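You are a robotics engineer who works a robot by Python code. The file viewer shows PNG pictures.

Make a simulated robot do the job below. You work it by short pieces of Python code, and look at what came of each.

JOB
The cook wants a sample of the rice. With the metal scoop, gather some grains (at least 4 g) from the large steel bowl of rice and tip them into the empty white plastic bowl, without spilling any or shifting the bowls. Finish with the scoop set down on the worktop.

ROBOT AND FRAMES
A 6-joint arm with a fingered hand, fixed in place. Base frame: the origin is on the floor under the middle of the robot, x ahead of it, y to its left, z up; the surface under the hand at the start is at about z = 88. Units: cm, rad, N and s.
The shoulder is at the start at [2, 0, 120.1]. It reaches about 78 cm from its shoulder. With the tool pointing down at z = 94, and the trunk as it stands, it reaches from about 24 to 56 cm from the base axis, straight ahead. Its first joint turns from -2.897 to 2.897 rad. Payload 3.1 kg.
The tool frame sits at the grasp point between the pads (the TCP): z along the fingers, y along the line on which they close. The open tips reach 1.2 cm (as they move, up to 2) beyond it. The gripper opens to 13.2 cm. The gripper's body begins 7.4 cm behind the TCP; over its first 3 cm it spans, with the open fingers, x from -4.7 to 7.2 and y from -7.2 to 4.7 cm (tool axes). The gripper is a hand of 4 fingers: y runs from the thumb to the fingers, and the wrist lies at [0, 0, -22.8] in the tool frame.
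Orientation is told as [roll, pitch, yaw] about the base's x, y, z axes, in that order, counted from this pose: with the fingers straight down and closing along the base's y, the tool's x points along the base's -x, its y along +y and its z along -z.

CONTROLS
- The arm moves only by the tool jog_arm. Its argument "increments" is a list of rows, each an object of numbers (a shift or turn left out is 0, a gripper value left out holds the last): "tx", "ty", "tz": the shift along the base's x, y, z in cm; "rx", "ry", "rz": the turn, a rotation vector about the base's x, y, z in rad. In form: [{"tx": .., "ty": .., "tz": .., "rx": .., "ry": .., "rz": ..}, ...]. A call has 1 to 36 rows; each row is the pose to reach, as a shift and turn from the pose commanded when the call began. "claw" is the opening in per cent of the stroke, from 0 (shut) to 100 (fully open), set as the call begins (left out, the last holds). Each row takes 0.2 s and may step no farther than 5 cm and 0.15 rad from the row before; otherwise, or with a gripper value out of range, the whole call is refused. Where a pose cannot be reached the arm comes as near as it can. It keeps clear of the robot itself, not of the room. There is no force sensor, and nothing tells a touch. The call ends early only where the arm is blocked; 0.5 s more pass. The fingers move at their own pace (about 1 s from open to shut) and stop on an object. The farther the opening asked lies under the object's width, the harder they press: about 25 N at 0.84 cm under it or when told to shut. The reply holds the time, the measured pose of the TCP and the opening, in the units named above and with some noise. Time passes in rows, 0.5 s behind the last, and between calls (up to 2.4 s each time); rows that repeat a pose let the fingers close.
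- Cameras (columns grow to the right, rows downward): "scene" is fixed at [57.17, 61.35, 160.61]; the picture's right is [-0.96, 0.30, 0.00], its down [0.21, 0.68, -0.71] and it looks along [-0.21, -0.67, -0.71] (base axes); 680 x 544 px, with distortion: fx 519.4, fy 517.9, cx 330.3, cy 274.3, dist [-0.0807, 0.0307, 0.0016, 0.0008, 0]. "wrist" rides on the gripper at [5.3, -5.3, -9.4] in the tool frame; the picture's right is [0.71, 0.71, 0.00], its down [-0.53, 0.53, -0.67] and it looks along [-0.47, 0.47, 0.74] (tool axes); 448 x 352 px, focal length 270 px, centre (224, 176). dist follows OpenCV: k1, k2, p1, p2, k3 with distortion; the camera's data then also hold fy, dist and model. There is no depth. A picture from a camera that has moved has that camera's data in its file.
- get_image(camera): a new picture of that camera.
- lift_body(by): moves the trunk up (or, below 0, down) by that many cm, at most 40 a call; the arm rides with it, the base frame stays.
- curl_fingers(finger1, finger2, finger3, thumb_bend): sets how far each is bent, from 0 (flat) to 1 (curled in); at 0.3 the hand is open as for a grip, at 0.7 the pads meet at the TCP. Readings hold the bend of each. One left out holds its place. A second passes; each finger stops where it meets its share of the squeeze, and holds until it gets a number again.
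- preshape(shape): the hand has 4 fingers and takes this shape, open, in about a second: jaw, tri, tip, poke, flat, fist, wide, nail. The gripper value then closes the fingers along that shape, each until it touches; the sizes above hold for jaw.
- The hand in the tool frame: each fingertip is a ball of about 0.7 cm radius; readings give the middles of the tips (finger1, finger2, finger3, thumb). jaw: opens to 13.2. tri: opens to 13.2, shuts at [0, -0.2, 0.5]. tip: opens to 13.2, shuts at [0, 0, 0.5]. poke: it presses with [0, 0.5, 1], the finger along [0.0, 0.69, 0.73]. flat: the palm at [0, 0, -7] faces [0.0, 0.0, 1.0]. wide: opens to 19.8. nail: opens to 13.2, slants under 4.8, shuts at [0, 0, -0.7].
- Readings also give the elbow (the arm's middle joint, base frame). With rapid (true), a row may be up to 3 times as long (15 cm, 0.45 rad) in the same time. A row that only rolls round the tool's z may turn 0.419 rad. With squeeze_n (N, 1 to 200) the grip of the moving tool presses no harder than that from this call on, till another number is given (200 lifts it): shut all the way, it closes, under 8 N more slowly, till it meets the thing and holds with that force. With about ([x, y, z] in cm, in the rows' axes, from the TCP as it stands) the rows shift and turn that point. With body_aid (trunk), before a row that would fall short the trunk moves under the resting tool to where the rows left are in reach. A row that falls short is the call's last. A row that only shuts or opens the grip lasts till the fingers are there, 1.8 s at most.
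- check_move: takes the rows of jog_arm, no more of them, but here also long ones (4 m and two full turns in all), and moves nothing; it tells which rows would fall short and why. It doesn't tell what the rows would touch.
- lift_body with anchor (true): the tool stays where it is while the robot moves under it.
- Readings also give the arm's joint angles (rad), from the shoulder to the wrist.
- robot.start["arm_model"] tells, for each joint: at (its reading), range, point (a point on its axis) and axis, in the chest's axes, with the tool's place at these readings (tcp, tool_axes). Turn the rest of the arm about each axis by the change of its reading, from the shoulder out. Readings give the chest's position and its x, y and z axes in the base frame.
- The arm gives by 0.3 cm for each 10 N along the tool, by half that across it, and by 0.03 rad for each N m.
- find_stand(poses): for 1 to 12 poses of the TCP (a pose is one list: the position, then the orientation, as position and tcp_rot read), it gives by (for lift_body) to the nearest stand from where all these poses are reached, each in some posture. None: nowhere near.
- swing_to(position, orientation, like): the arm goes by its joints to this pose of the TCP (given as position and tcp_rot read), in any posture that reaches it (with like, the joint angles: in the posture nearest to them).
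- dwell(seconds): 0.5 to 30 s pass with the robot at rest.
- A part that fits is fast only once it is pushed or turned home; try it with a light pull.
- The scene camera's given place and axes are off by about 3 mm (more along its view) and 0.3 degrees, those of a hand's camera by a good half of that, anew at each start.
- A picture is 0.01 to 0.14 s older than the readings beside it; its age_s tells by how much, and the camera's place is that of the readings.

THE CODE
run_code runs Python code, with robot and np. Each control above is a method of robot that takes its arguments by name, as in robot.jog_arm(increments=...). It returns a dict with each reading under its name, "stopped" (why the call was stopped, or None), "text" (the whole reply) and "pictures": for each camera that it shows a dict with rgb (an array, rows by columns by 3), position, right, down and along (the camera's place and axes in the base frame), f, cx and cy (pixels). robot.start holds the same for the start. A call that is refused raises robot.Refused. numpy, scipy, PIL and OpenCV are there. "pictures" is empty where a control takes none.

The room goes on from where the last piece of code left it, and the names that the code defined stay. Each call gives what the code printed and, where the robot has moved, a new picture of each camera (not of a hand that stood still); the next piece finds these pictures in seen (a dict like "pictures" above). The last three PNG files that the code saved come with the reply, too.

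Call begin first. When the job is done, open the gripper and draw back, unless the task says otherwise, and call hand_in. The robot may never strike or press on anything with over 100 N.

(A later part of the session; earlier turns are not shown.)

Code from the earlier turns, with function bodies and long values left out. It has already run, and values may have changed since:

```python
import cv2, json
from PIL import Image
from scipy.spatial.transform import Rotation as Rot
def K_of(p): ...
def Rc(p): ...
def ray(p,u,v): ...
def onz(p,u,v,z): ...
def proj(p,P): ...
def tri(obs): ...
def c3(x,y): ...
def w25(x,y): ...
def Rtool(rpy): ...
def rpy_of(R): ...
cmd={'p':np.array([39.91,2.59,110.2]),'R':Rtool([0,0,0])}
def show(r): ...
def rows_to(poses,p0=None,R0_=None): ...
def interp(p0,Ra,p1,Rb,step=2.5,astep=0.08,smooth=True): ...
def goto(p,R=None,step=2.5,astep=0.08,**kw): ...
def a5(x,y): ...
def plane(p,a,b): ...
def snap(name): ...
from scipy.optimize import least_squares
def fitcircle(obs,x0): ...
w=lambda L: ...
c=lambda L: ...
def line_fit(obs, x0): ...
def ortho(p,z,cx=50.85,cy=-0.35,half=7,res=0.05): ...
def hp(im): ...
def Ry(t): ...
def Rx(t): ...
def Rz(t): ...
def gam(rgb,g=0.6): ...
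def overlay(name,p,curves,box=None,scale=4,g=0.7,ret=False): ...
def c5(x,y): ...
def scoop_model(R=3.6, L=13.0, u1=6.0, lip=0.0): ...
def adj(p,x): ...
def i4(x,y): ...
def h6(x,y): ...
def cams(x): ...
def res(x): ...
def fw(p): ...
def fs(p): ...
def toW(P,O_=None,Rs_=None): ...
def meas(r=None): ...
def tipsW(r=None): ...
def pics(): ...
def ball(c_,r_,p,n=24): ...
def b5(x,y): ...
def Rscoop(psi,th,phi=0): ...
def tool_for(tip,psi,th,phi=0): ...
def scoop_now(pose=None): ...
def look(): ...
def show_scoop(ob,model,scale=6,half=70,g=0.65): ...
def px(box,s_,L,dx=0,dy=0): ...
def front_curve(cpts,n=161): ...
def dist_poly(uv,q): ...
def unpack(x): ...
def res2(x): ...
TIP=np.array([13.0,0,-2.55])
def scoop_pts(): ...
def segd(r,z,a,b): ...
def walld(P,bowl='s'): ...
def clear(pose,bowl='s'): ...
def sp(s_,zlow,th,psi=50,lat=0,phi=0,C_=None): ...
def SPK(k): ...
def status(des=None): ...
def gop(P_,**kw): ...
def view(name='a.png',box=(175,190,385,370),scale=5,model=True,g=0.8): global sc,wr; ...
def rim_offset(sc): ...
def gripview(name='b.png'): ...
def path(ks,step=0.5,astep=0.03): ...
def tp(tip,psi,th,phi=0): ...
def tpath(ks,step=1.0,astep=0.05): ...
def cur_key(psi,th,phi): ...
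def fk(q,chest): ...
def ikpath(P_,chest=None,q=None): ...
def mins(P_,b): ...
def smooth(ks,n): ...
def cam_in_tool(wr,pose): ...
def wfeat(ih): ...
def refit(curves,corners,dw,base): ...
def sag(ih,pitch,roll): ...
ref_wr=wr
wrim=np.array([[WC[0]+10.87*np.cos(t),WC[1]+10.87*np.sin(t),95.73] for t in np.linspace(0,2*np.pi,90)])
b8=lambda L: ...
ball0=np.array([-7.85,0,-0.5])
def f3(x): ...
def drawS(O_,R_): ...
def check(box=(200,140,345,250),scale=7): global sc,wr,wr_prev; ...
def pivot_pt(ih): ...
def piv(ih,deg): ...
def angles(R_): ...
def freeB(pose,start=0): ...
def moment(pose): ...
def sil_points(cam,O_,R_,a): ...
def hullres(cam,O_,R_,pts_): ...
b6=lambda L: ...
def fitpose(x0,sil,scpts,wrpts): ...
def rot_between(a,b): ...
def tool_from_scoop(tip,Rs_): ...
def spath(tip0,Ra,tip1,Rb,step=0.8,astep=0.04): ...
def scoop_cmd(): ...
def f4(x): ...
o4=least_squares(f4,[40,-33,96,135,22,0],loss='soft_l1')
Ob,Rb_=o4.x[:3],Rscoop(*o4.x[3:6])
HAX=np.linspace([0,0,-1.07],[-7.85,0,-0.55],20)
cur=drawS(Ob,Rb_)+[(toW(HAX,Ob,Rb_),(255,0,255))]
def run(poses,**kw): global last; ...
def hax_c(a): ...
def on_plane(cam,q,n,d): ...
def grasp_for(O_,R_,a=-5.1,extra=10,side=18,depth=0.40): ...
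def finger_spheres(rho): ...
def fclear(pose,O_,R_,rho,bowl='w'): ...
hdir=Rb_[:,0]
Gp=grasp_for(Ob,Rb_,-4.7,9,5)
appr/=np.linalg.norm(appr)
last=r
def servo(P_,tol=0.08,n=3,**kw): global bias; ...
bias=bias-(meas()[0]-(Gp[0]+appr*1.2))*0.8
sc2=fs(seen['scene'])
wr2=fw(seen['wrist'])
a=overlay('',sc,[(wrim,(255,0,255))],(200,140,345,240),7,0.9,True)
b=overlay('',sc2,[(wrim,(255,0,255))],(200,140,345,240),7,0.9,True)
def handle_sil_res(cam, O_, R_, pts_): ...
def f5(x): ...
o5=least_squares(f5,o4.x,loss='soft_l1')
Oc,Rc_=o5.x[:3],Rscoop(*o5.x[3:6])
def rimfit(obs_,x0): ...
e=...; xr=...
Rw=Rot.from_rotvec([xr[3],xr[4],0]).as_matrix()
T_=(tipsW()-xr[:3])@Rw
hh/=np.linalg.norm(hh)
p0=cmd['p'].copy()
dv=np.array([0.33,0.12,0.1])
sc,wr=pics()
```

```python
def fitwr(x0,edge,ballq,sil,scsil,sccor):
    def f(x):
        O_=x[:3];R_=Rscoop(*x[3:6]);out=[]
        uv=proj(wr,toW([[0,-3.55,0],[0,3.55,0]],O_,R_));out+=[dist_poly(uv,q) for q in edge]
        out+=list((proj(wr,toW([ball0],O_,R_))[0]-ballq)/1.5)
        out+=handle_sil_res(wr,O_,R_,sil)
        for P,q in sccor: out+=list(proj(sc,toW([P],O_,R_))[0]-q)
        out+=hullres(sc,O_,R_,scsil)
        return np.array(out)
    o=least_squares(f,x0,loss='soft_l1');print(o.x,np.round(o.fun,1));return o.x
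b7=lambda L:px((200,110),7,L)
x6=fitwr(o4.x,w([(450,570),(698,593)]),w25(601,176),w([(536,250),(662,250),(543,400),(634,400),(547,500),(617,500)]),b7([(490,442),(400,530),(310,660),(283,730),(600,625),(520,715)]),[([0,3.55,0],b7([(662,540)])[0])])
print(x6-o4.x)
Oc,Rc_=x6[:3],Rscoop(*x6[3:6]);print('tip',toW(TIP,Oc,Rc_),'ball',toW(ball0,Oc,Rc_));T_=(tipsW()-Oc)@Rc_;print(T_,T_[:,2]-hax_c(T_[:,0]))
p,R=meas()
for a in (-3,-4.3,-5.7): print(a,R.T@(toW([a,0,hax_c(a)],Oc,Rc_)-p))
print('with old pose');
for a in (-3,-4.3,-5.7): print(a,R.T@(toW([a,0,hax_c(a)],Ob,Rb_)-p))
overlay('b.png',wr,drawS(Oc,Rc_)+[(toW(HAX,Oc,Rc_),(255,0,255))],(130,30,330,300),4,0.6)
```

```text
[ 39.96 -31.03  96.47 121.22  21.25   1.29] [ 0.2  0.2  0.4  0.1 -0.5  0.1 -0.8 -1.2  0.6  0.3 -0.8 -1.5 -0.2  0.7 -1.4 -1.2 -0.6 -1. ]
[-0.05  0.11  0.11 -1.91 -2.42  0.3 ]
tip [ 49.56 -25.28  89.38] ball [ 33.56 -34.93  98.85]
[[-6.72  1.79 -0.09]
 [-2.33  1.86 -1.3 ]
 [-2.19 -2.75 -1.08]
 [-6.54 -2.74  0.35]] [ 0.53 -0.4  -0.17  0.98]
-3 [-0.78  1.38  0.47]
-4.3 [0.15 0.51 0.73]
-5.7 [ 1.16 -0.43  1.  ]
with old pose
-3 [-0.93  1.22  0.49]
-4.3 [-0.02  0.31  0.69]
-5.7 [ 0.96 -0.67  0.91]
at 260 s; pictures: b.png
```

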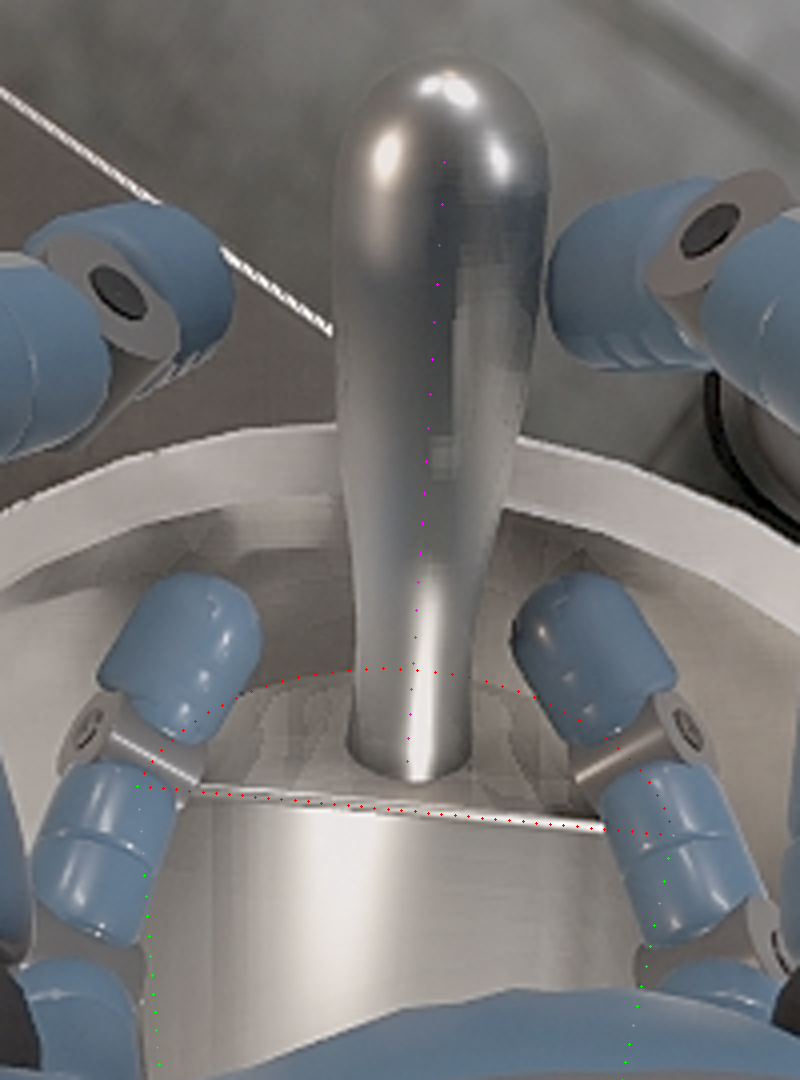

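```python
Rt=cmd['R'];LAT=Rt@np.array([1,1,0])/np.sqrt(2);FWD=Rt@np.array([-1,1,0])/np.sqrt(2);DN=Rt[:,2]
p0=cmd['p'].copy();dv=0.33*LAT-0.3*FWD-0.12*DN
m0=meas()[0]
run([(p0+dv*t,Rt) for t in (0.4,0.8,1,1)])
d=meas()[0]-m0;print('moved lat,fwd,down',d@LAT,d@FWD,d@DN)
run([(cmd['p'],Rt)]*3,claw=32,squeeze_n=5);print(last['fingertips'])
sc,wr=pics()
overlay('b.png',wr,cur+[(ball(t,0.7,wr),(0,255,0)) for t in tipsW()],None,2.5,0.7)
overlay('c.png',sc,cur+[(wrim,(255,0,255))]+[(ball(t,0.7,sc),(0,255,0)) for t in tipsW()],(200,110,345,240),7,0.9)
```

```text
{'time_s': 264.1, 'stopped': None, 'position': [36.32, -33.25, 98.48], 'tcp_rot': [-0.547, 0.36, -0.296], 'grip_width': 5.08, 'joint angles': [0.494, 0.983, 0.0, 1.068, -0.62, 1.37, -1.658], 'bend': [0.54, 0.53, 0.54, 0.55]}
moved lat,fwd,down 0.36540757720455447 -0.420992656423847 -0.23095992240796687
{'time_s': 265.6, 'stopped': None, 'position': [36.31, -33.25, 98.47], 'tcp_rot': [-0.547, 0.36, -0.294], 'grip_width': 4.15, 'joint angles': [0.494, 0.983, 0.0, 1.068, -0.62, 1.37, -1.66], 'bend': [0.57, 0.57, 0.57, 0.57]}
[[2.7, -0.01, 0.59], [0.0, 2.78, 0.43], [-2.79, 0.03, 0.56], [0.04, -2.73, 0.49]]
at 267 s; pictures: scene, wrist, b.png, c.png
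```

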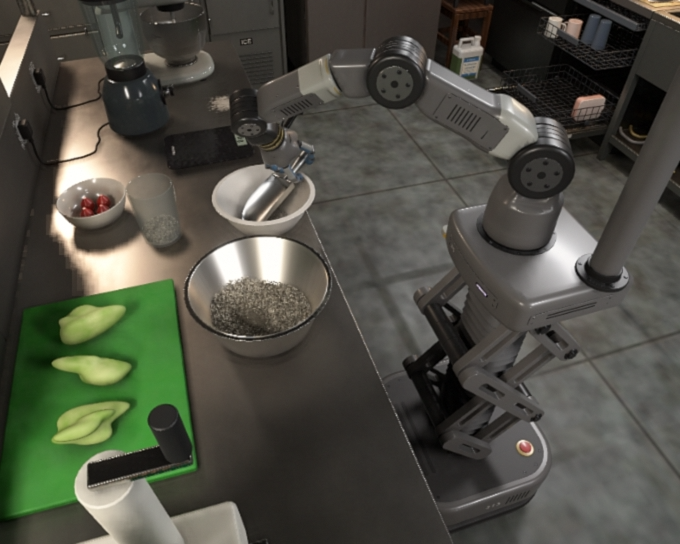

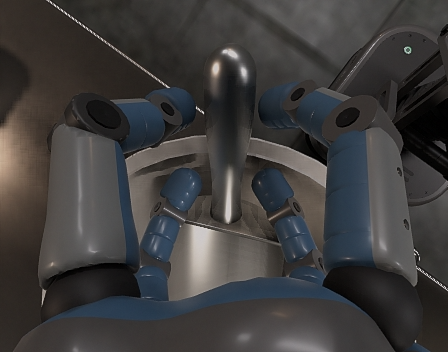

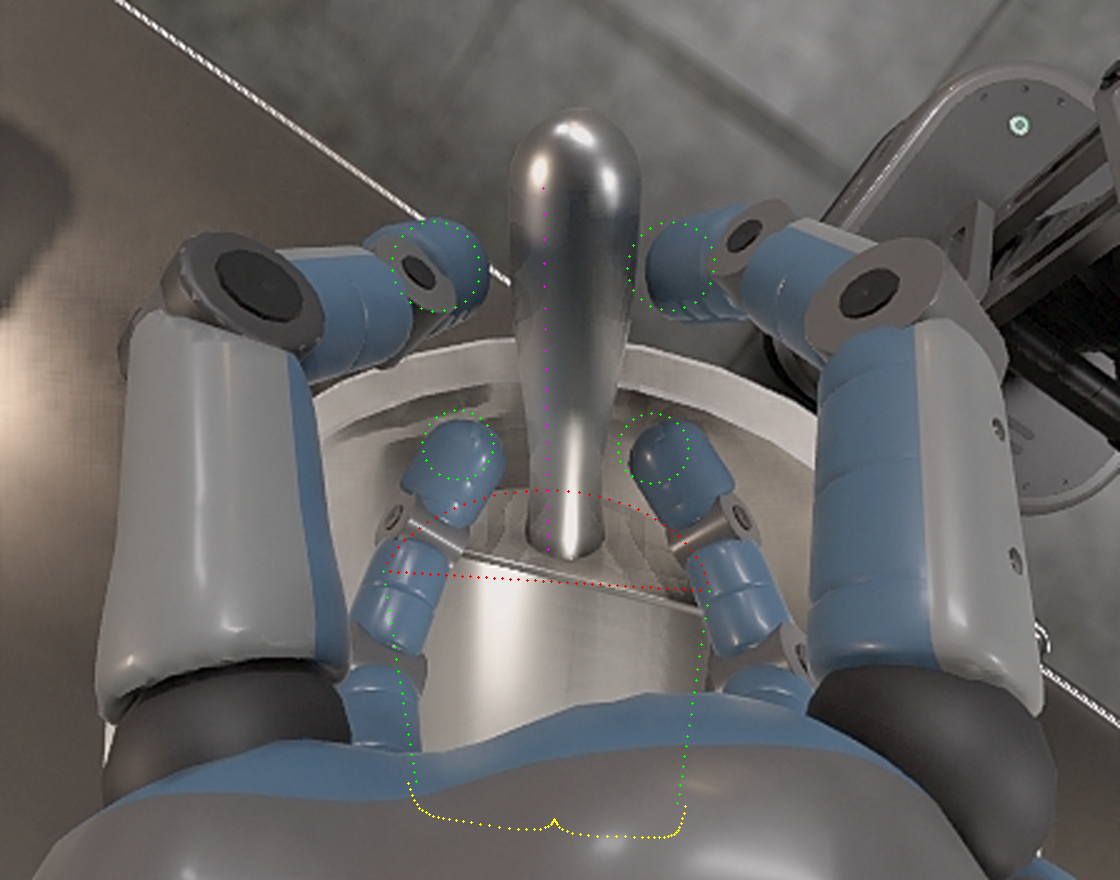

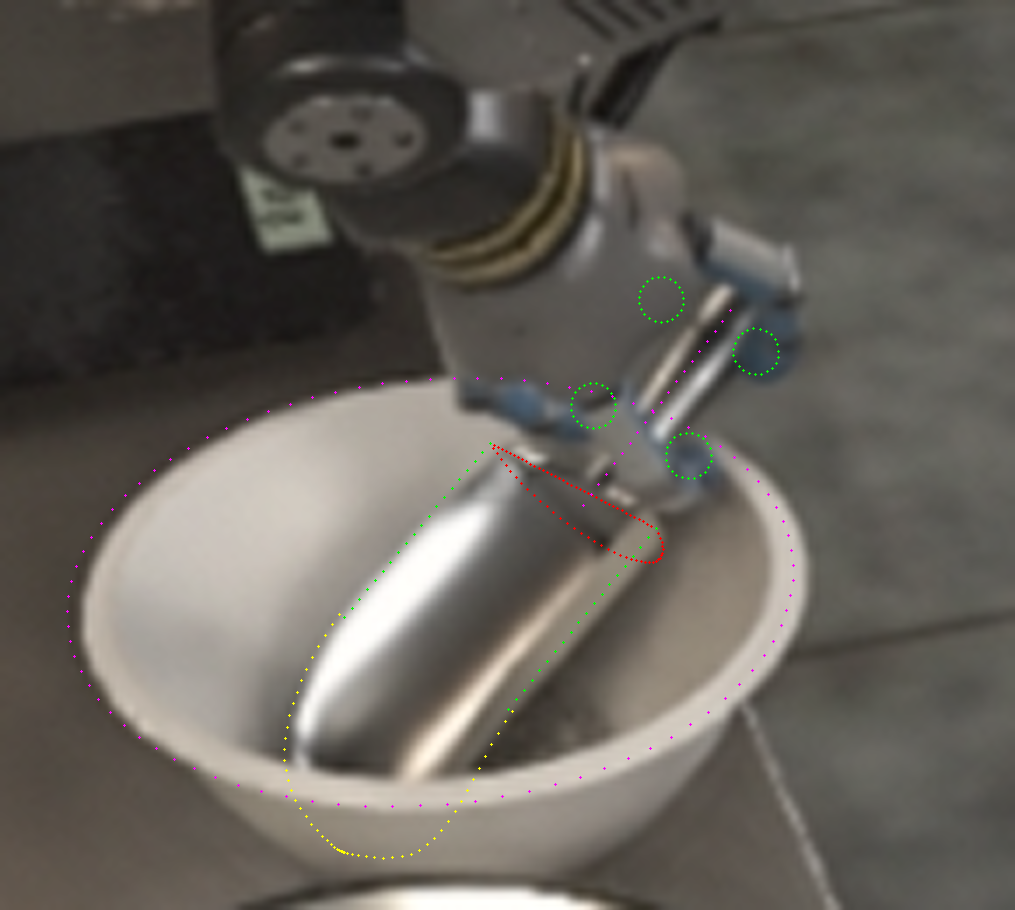

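```python
p0=cmd['p'].copy();dv=0.33*FWD-0.03*DN
m0=meas()[0]
run([(p0+dv*t,Rt) for t in (0.5,1,1)])
d=meas()[0]-m0;print('moved lat,fwd,down',d@LAT,d@FWD,d@DN)
sc,wr=pics()
overlay('b.png',wr,[],(130,30,330,300),4,0.6)
overlay('c.png',sc,[(wrim,(255,0,255))],(200,110,345,240),7,0.9)
```

```text
{'time_s': 267.4, 'stopped': None, 'position': [36.49, -33.09, 98.14], 'tcp_rot': [-0.547, 0.363, -0.295], 'grip_width': 4.19, 'joint angles': [0.49, 0.99, 0.0, 1.063, -0.618, 1.372, -1.656], 'bend': [0.57, 0.57, 0.57, 0.57]}
moved lat,fwd,down 0.05496582196918378 0.3866139212478269 0.12003513782484204
at 268 s; pictures: scene, wrist, b.png, c.png
```

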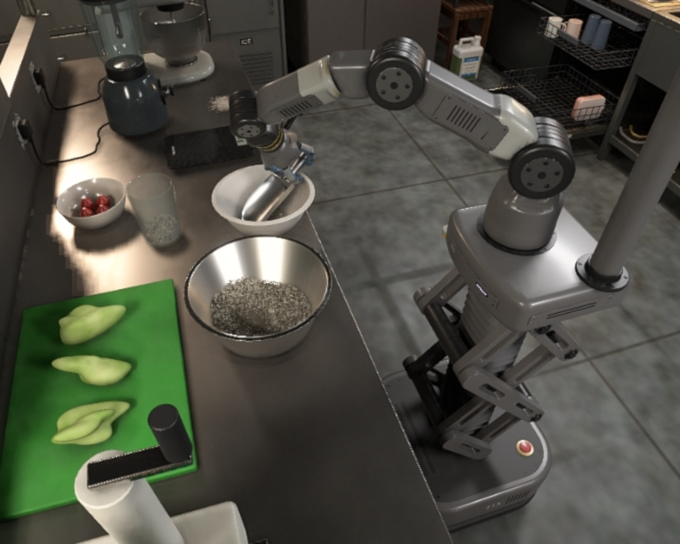

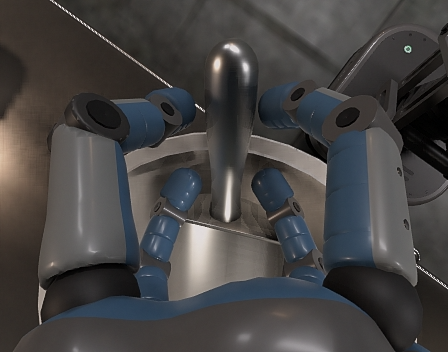

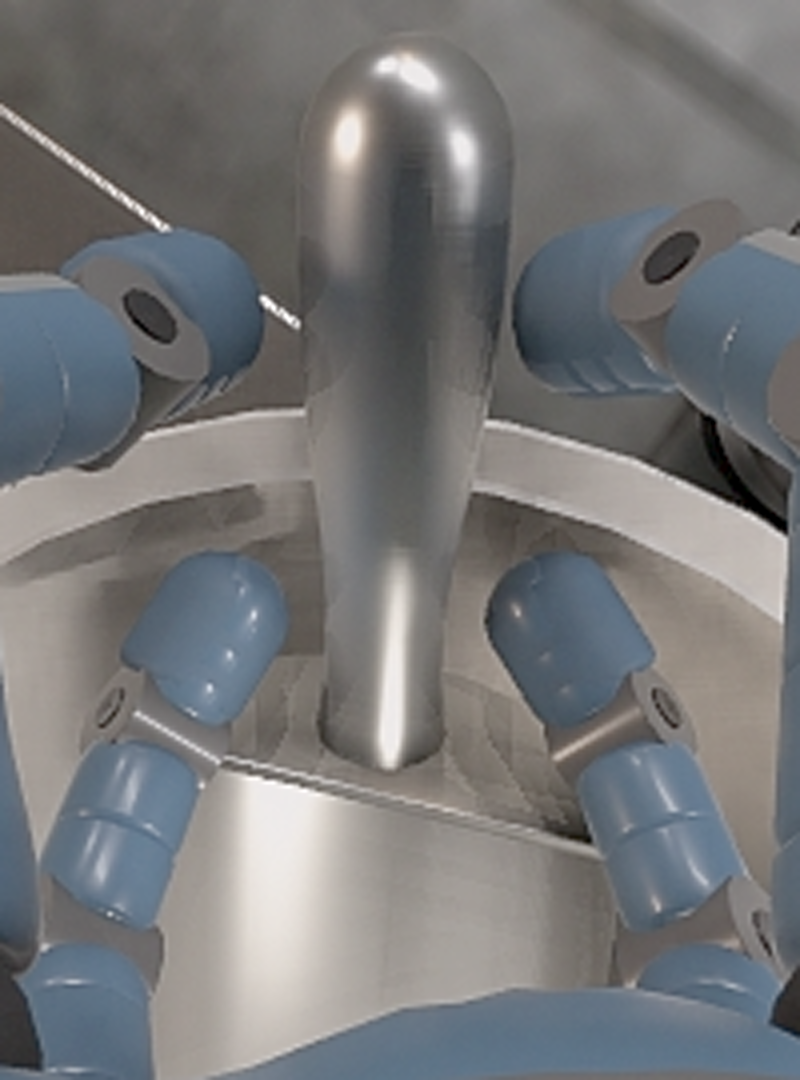

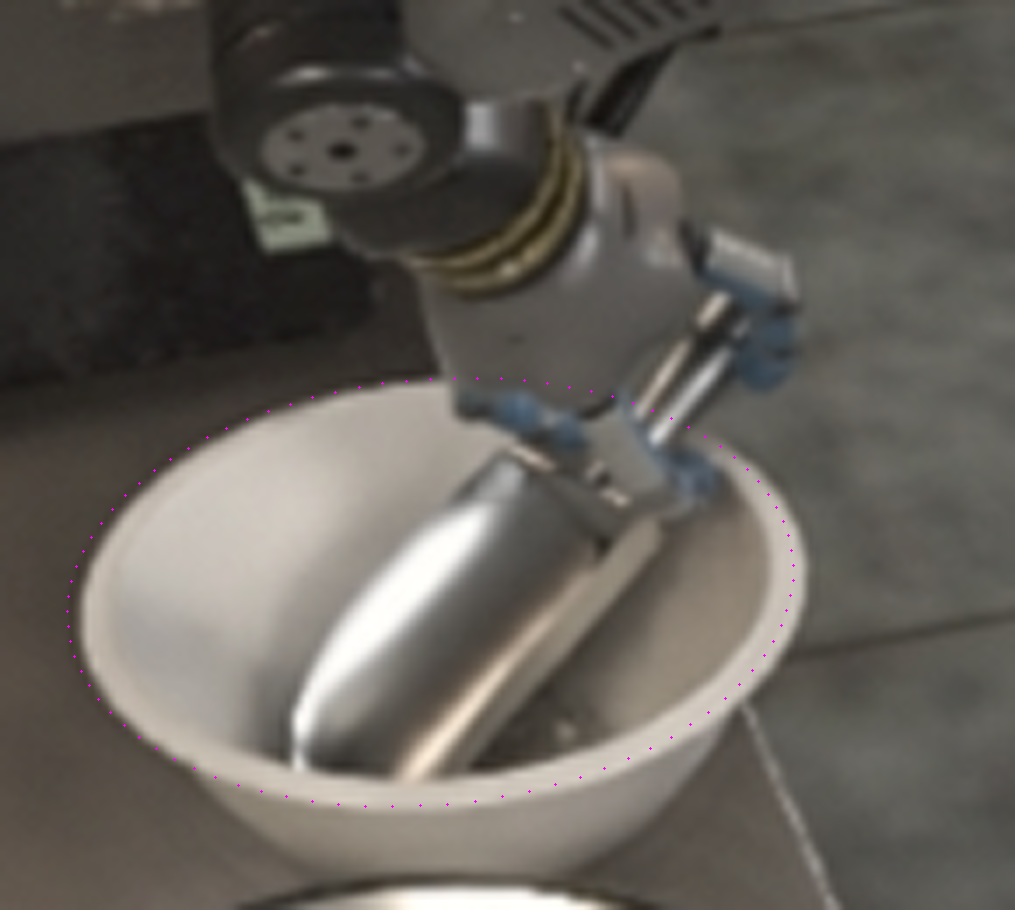

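```python
w4=lambda L:px((130,30),4,L)
x7=fitwr(x6+[0,0,0,0,0,-9],w4([(225,762),(600,852)]),w4([(407,140)])[0],w4([(299,200),(512,200),(306,380),(490,380),(320,530),(459,530),(326,680),(442,680)]),b7([(505,450),(420,535),(330,640),(293,720),(620,600),(520,710)]),[([0,3.55,0],b7([(655,515)])[0])])
Oc,Rc_=x7[:3],Rscoop(*x7[3:6]);print('tip',toW(TIP,Oc,Rc_),'ball',toW(ball0,Oc,Rc_))
def handle_in_tool(O_,R_):
    p,R=meas()
    for a in (-2.8,-4.1,-5.4):
        v=R.T@(toW([a,0,hax_c(a)],O_,R_)-p);print(a,'lat %.2f fwd %.2f z %.2f'%((v[0]+v[1])/2**.5,(v[1]-v[0])/2**.5,v[2]))
handle_in_tool(Oc,Rc_);print(fclear(meas(),Oc,Rc_,2.78))
overlay('b.png',wr,drawS(Oc,Rc_)+[(toW(HAX,Oc,Rc_),(255,0,255))],(130,30,330,300),4,0.6)
overlay('c.png',sc,drawS(Oc,Rc_)+[(toW(HAX,Oc,Rc_),(255,0,255))],(200,110,345,240),7,0.9)
```

```text
[ 39.79 -31.3   96.57 120.44  21.21 -10.2 ] [ 0.   0.2  0.   0.1  0.8  0.7 -0.5 -0.4 -0.4 -0.9  1.   1.5 -0.7 -1.2 -0.5 -0.1 -0.2  0.1 -0.1 -0.4]
tip [ 49.23 -25.23  89.53] ball [ 33.28 -35.02  98.95]
-2.8 lat 0.08 fwd 1.48 z 0.59
-4.1 lat 0.12 fwd 0.20 z 0.85
-5.4 lat 0.17 fwd -1.07 z 1.11
{'bowl': 0.48, 'backwall': -0.14, 'handle': 0.07, 'low': 95.61}
at 268 s; pictures: b.png, c.png
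```

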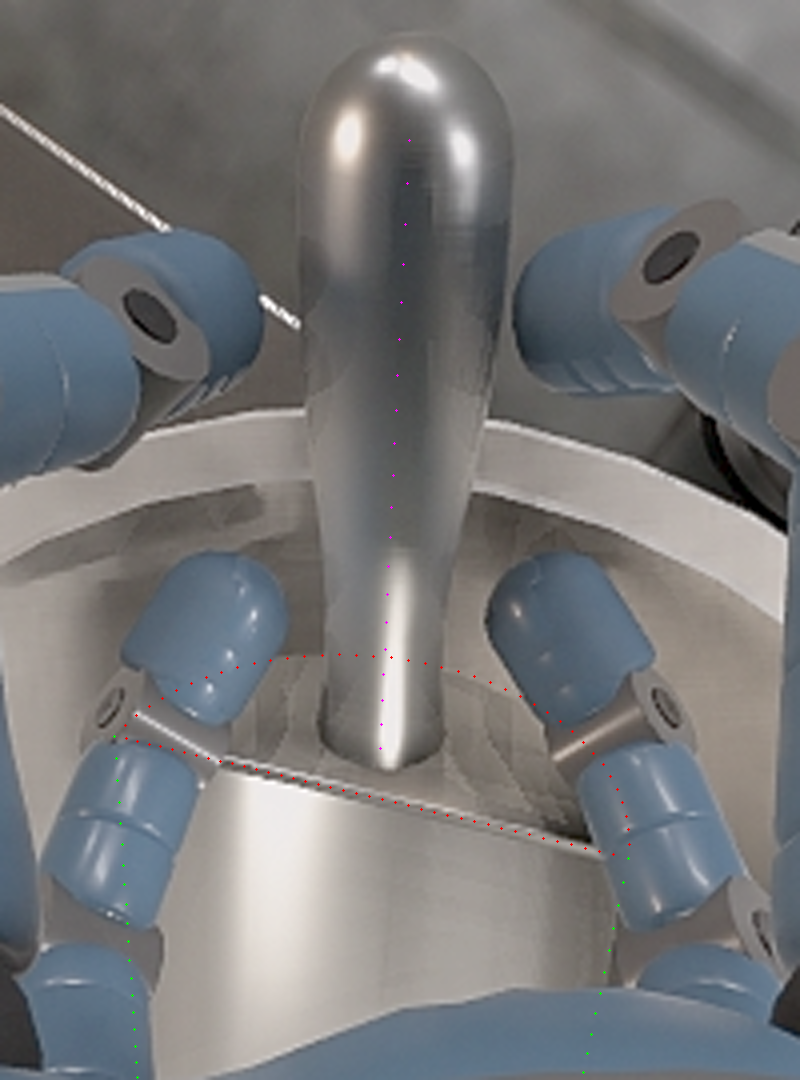

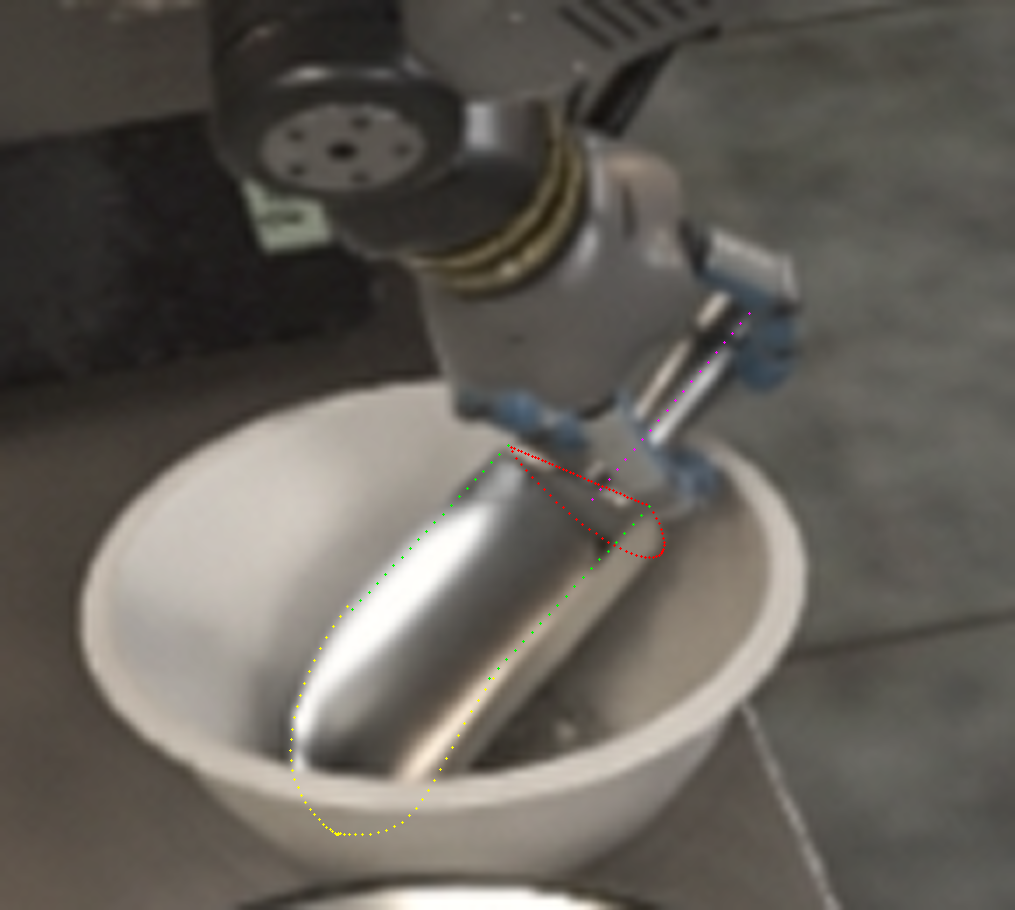

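```python
r=robot.curl_fingers(finger2=0.598,finger3=0.598);last=r;print(r['fingertips'])
p0=cmd['p'].copy();R0_=cmd['R'].copy()
Rn=Rot.from_rotvec(LAT*np.radians(4)).as_matrix()
if (Rn@DN)@FWD<0: Rn=Rn.T     # pitch back: tool z swings forward
cF=p0+FWD*1.3+DN*0.45
p1=cF+Rn@(p0-cF)+0.3*FWD+0.3*DN+0.06*LAT
m0=meas()[0]
run(interp(p0,R0_,p1,Rn@R0_,step=0.2,smooth=False)+[(p1,Rn@R0_)])
print('cmd',p1-p0,'moved',meas()[0]-m0);handle_in_tool(Oc,Rc_);print(last['fingertips'])
sc,wr=pics()
overlay('b.png',wr,drawS(Oc,Rc_)+[(toW(HAX,Oc,Rc_),(255,0,255))],(130,10,330,280),4,0.6)
overlay('c.png',sc,drawS(Oc,Rc_)+[(wrim,(255,0,255))],(200,110,345,240),7,0.9)
```

```text
[[2.79, 0.01, 0.6], [0.01, 2.55, 0.49], [-2.54, -0.02, 0.56], [0.04, -2.73, 0.49]]
{'time_s': 273.4, 'stopped': None, 'position': [36.62, -32.99, 97.56], 'tcp_rot': [-0.493, 0.322, -0.266], 'grip_width': 2.48, 'joint angles': [0.511, 0.955, 0.0, 1.121, -0.576, 1.299, -1.67], 'bend': [0.57, 0.59, 0.59, 0.57]}
cmd [-0.02  0.   -0.48] moved [ 0.09  0.06 -0.56]
-2.8 lat 0.02 fwd 0.98 z 0.29
-4.1 lat 0.07 fwd -0.31 z 0.47
-5.4 lat 0.12 fwd -1.60 z 0.64
[[2.79, 0.01, 0.6], [0.01, 2.55, 0.49], [-2.54, -0.02, 0.56], [0.04, -2.73, 0.49]]
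at 274 s; pictures: scene, wrist, b.png, c.png
```

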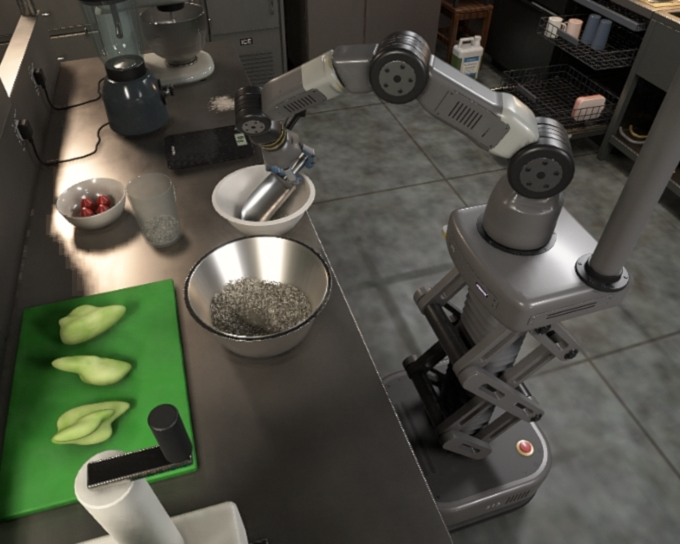

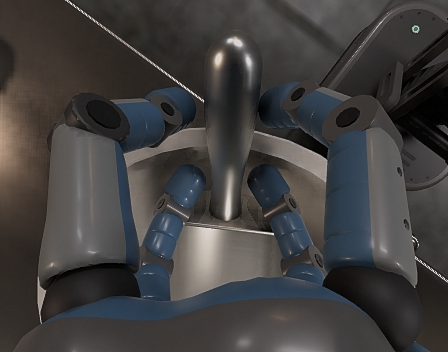

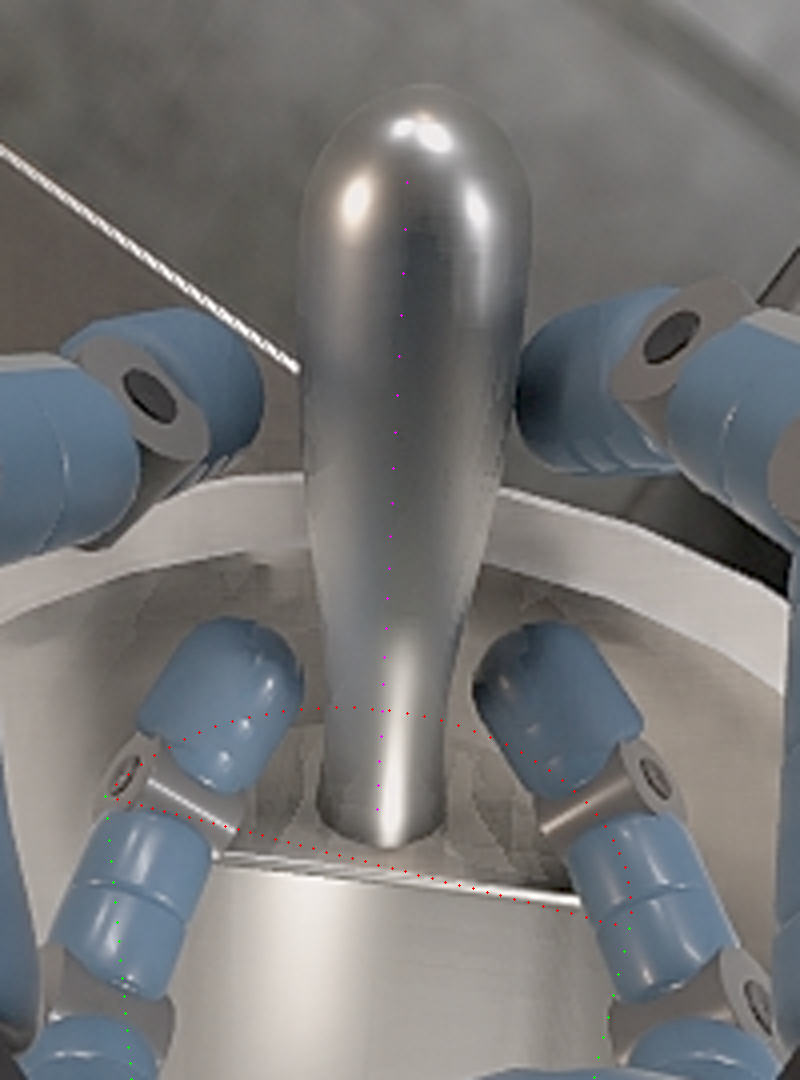

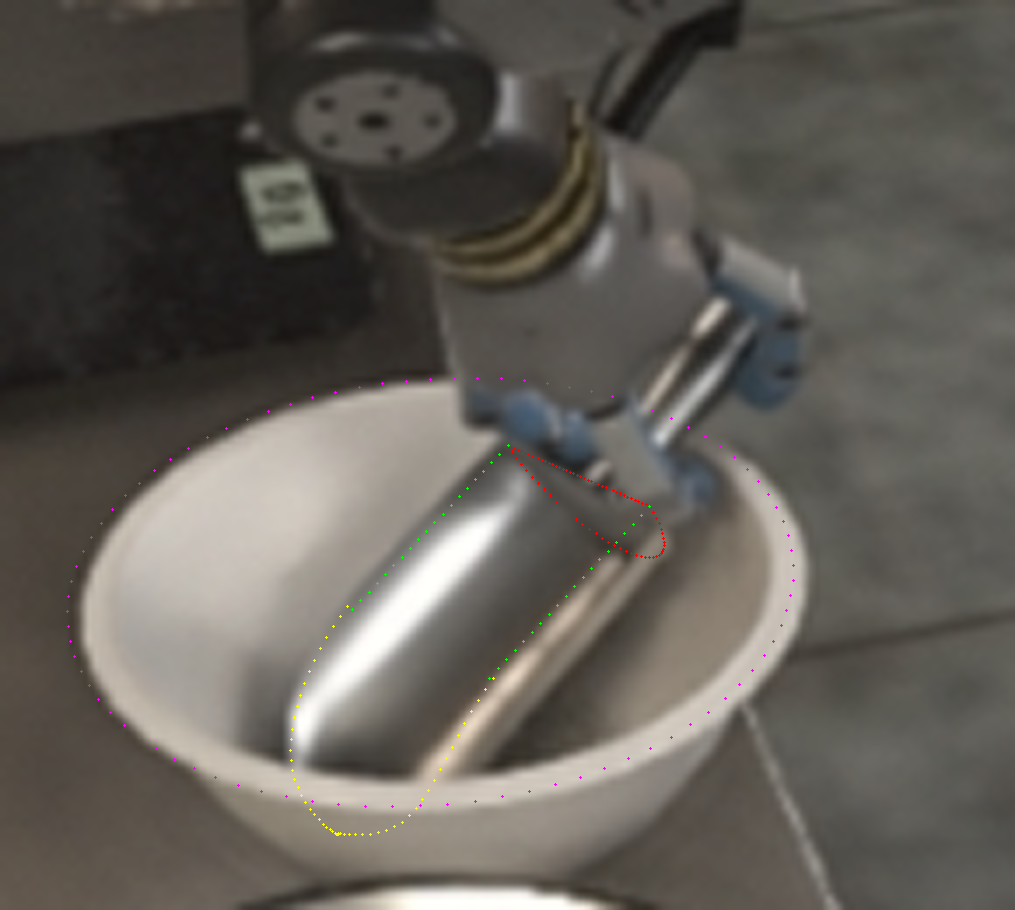

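```python
w4=lambda L:px((130,10),4,L)
x8=fitwr(x6,w4([(220,857),(575,900)]),w4([(416,198)])[0],w4([(299,280),(530,280),(305,480),(503,480),(322,630),(463,630),(324,750),(445,750)]),b7([(500,445),(410,535),(320,650),(290,730),(620,610),(520,725)]),[([0,3.55,0],b7([(672,540)])[0])])
Oc,Rc_=x8[:3],Rscoop(*x8[3:6]);handle_in_tool(Oc,Rc_)
p,R=meas();zc=(R.T@(toW([-3.9,0,hax_c(-3.9)],Oc,Rc_)-p))[2]
if 0.15<zc<0.62:
    r=run([(cmd['p'],cmd['R'])]*6,claw=0,squeeze_n=7);print(r['fingertips'])
    sc,wr=pics();wr_light=wr
    r=run([(cmd['p'],cmd['R'])]*4,claw=0,squeeze_n=200);print(r['fingertips'])
    sc,wr=pics()
    a=overlay('',wr_light,drawS(Oc,Rc_)[:2]+[(toW(HAX,Oc,Rc_),(255,0,255))],(150,10,310,280),4,0.6,True)
    b=overlay('',wr,drawS(Oc,Rc_)[:2]+[(toW(HAX,Oc,Rc_),(255,0,255))]+[(ball(t,0.7,wr),(0,255,0)) for t in tipsW()],(150,10,310,280),4,0.6,True)
    Image.fromarray(np.concatenate([a,b],1)).save('b.png')
    overlay('c.png',sc,drawS(Oc,Rc_)+[(wrim,(255,0,255))],(200,110,345,240),7,0.9)
```

```text
[ 39.76 -30.98  96.7  120.61  23.89   0.25] [ 0.2  0.2  0.3  0.2  0.1  0.3 -0.4  0.2 -0.1 -0.8  1.6  0.7 -1.5 -2.6 -1.2 -0.2 -0.4 -0.3 -0.2 -0.8]
-2.8 lat 0.10 fwd 0.97 z -0.01
-4.1 lat 0.15 fwd -0.33 z 0.10
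-5.4 lat 0.20 fwd -1.62 z 0.21
at 274 s; pictures: none, as the robot has not moved
```

```python
r=run([(cmd['p'],cmd['R'])]*6,claw=0,squeeze_n=7);print(r['fingertips'])
sc,wr=pics();wr_light=wr
r=run([(cmd['p'],cmd['R'])]*4,claw=0,squeeze_n=200);print(r['fingertips'])
sc,wr=pics()
a=overlay('',wr_light,drawS(Oc,Rc_)[:2]+[(toW(HAX,Oc,Rc_),(255,0,255))],(150,10,310,280),4,0.6,True)
b=overlay('',wr,drawS(Oc,Rc_)[:2]+[(toW(HAX,Oc,Rc_),(255,0,255))]+[(ball(t,0.7,wr),(0,255,0)) for t in tipsW()],(150,10,310,280),4,0.6,True)
Image.fromarray(np.concatenate([a,b],1)).save('b.png')
overlay('c.png',sc,drawS(Oc,Rc_)+[(wrim,(255,0,255))],(200,110,345,240),7,0.9)
```

```text
{'time_s': 278.8, 'stopped': None, 'position': [36.63, -32.99, 97.56], 'tcp_rot': [-0.493, 0.322, -0.266], 'grip_width': 2.64, 'joint angles': [0.51, 0.955, 0.0, 1.122, -0.578, 1.299, -1.67], 'bend': [0.61, 0.64, 0.63, 0.61]}
[[2.12, 0.05, 0.44], [0.11, 1.69, 0.53], [-1.82, 0.02, 0.62], [0.06, -2.15, 0.57]]
{'time_s': 280.7, 'stopped': None, 'position': [36.6, -33.01, 97.52], 'tcp_rot': [-0.494, 0.324, -0.267], 'grip_width': 2.65, 'joint angles': [0.51, 0.955, 0.0, 1.121, -0.578, 1.299, -1.67], 'bend': [0.62, 0.65, 0.65, 0.61]}
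[[1.98, 0.0, 0.54], [0.01, 1.59, 0.49], [-1.55, -0.01, 0.57], [-0.06, -1.87, 0.38]]
at 281 s; pictures: scene, wrist, b.png, c.png
```

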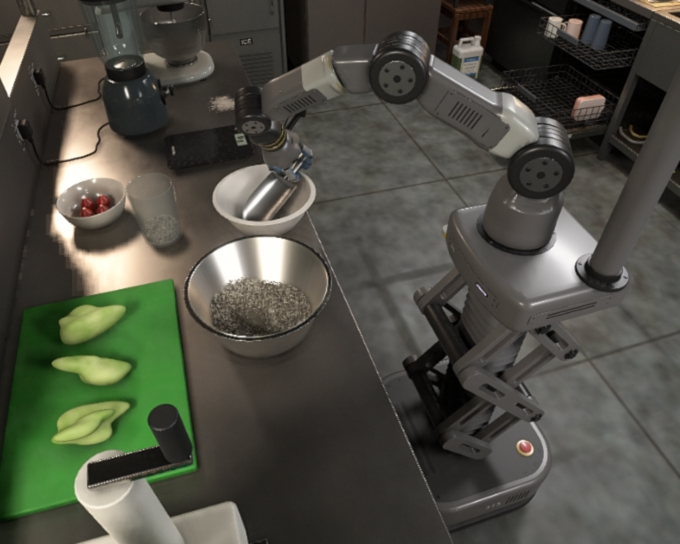

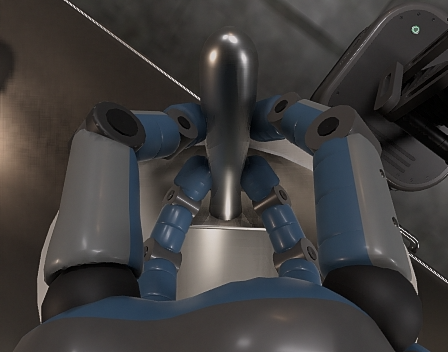

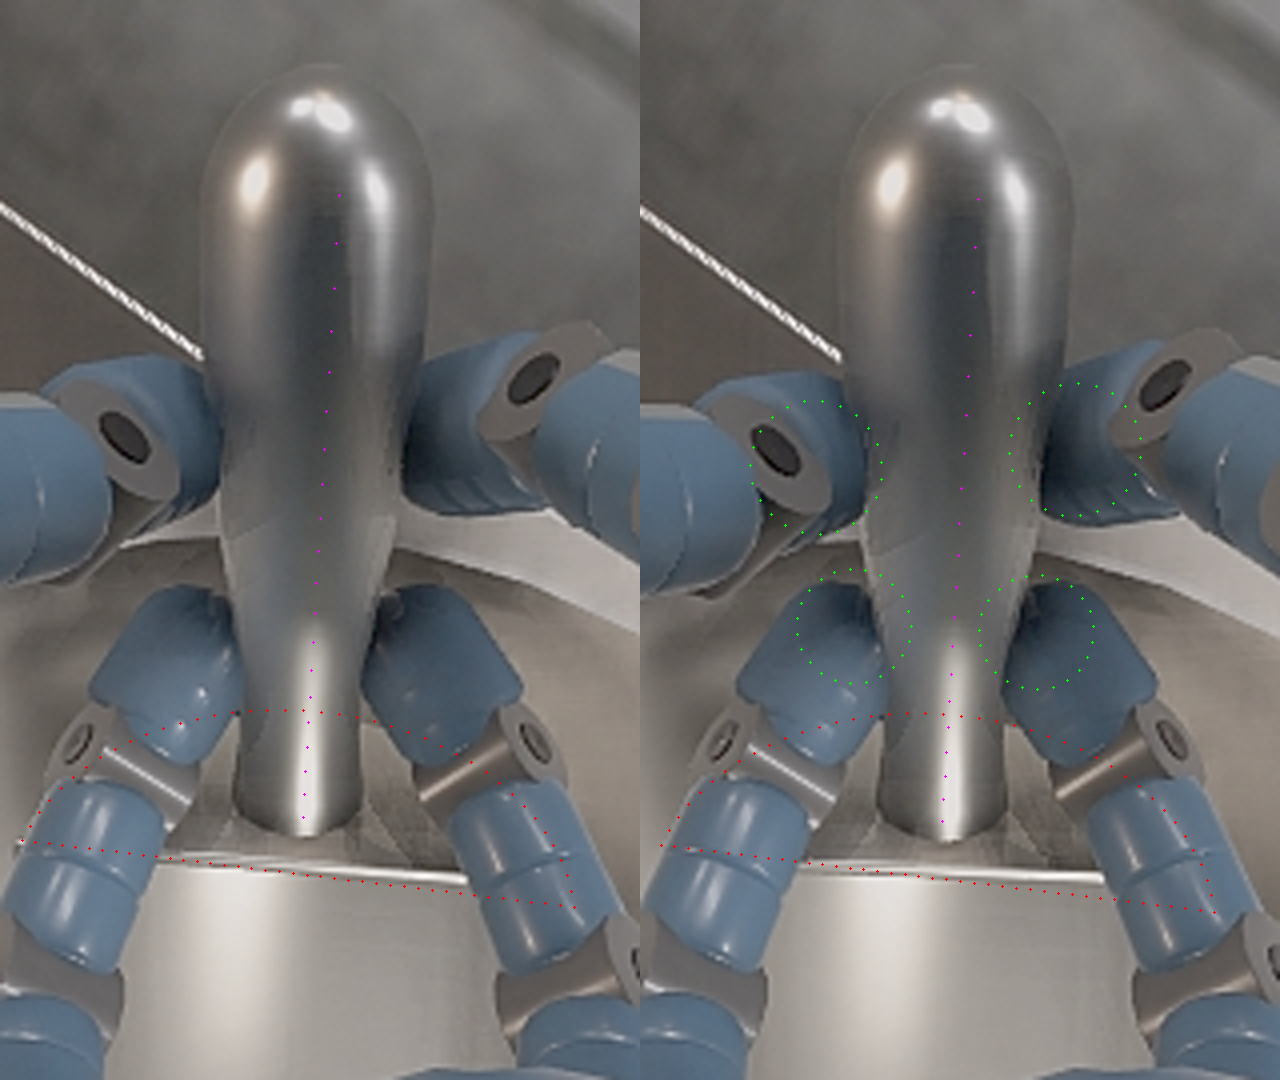

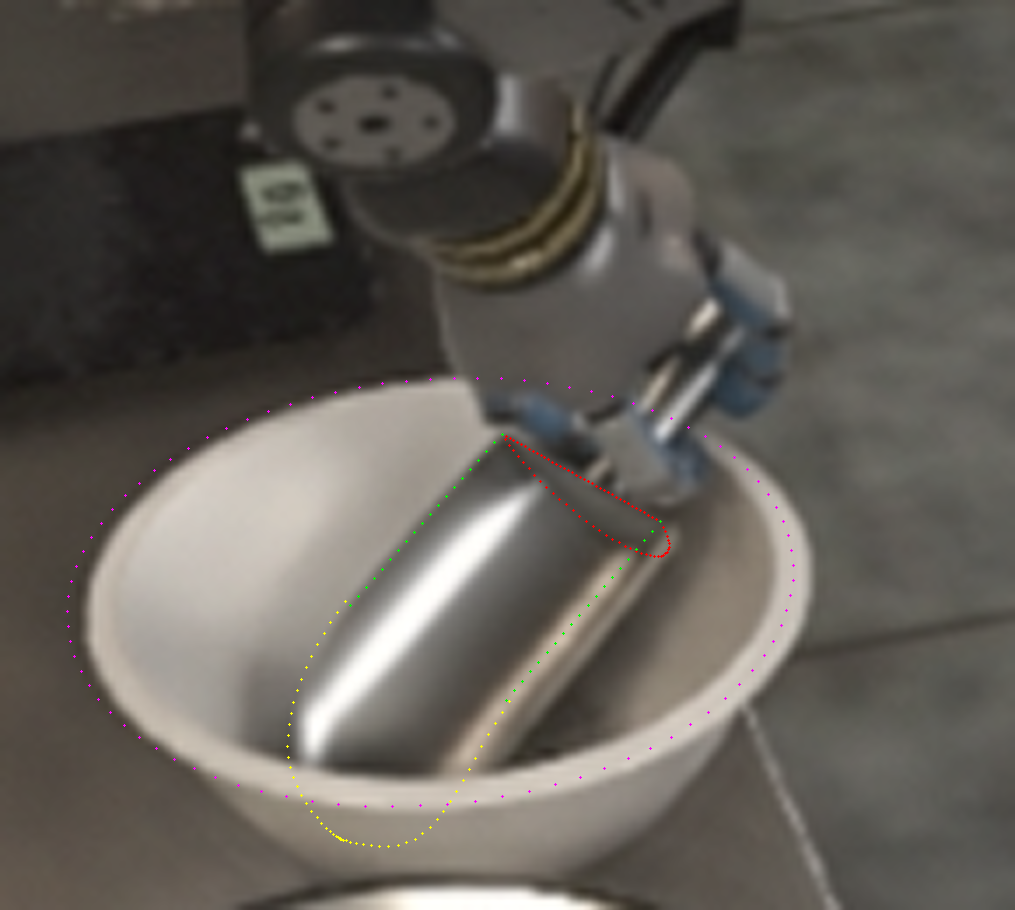

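```python
x9=fitwr(x8,px((150,10),4,[(810,865),(1100,877)],640),px((150,10),4,[(957,180)],640)[0],px((150,10),4,[(840,260),(1073,260),(848,380),(1063,360)],640),b7([(505,437),(420,535),(330,650),(298,730),(630,600),(530,725)]),[([0,3.55,0],b7([(677,535)])[0])])
Oc,Rc_=x9[:3],Rscoop(*x9[3:6]);handle_in_tool(Oc,Rc_)
p,R=meas();IH={'p':R.T@(Oc-p),'R':R.T@Rc_}
def gripview(name='b.png'):
    ims=[cv2.resize(gam(q['rgb'][15:300,150:310],.6),None,fx=3,fy=3,interpolation=cv2.INTER_CUBIC).copy() for q in (ref_wr,wr)]
    for im in ims:
        for yy in (32,618,640): cv2.line(im,(0,yy),(im.shape[1],yy),(255,0,0),1)
    Image.fromarray(np.concatenate(ims,1)).save(name)
ref_wr=wr
goto(cmd['p']+[0.25,0.15,3.0],step=0.7);print(last['fingertips'])
sc,wr=pics();gripview('b.png')
overlay('c.png',sc,drawS(*scoop_now())+[(wrim,(255,0,255))],(200,110,345,240),7,0.9)
```

```text
[ 39.55 -30.88  96.72 123.67  22.76   2.3 ] [ 0.2  0.  -0.1  0.4  0.5  0.6 -0.2 -0.5 -0.3 -1.9 -0.7 -0.6 -0.4 -0.1 -1.1 -1.5]
-2.8 lat 0.12 fwd 0.88 z 0.03
-4.1 lat 0.12 fwd -0.41 z 0.18
-5.4 lat 0.11 fwd -1.71 z 0.33
{'time_s': 282.3, 'stopped': None, 'position': [36.93, -32.91, 100.51], 'tcp_rot': [-0.493, 0.321, -0.265], 'grip_width': 2.65, 'joint angles': [0.504, 0.92, 0.0, 1.073, -0.567, 1.37, -1.712], 'bend': [0.62, 0.65, 0.65, 0.61]}
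[[1.98, 0.0, 0.54], [0.01, 1.59, 0.49], [-1.55, -0.01, 0.57], [-0.06, -1.87, 0.38]]
at 282 s; pictures: scene, wrist, b.png, c.png
```

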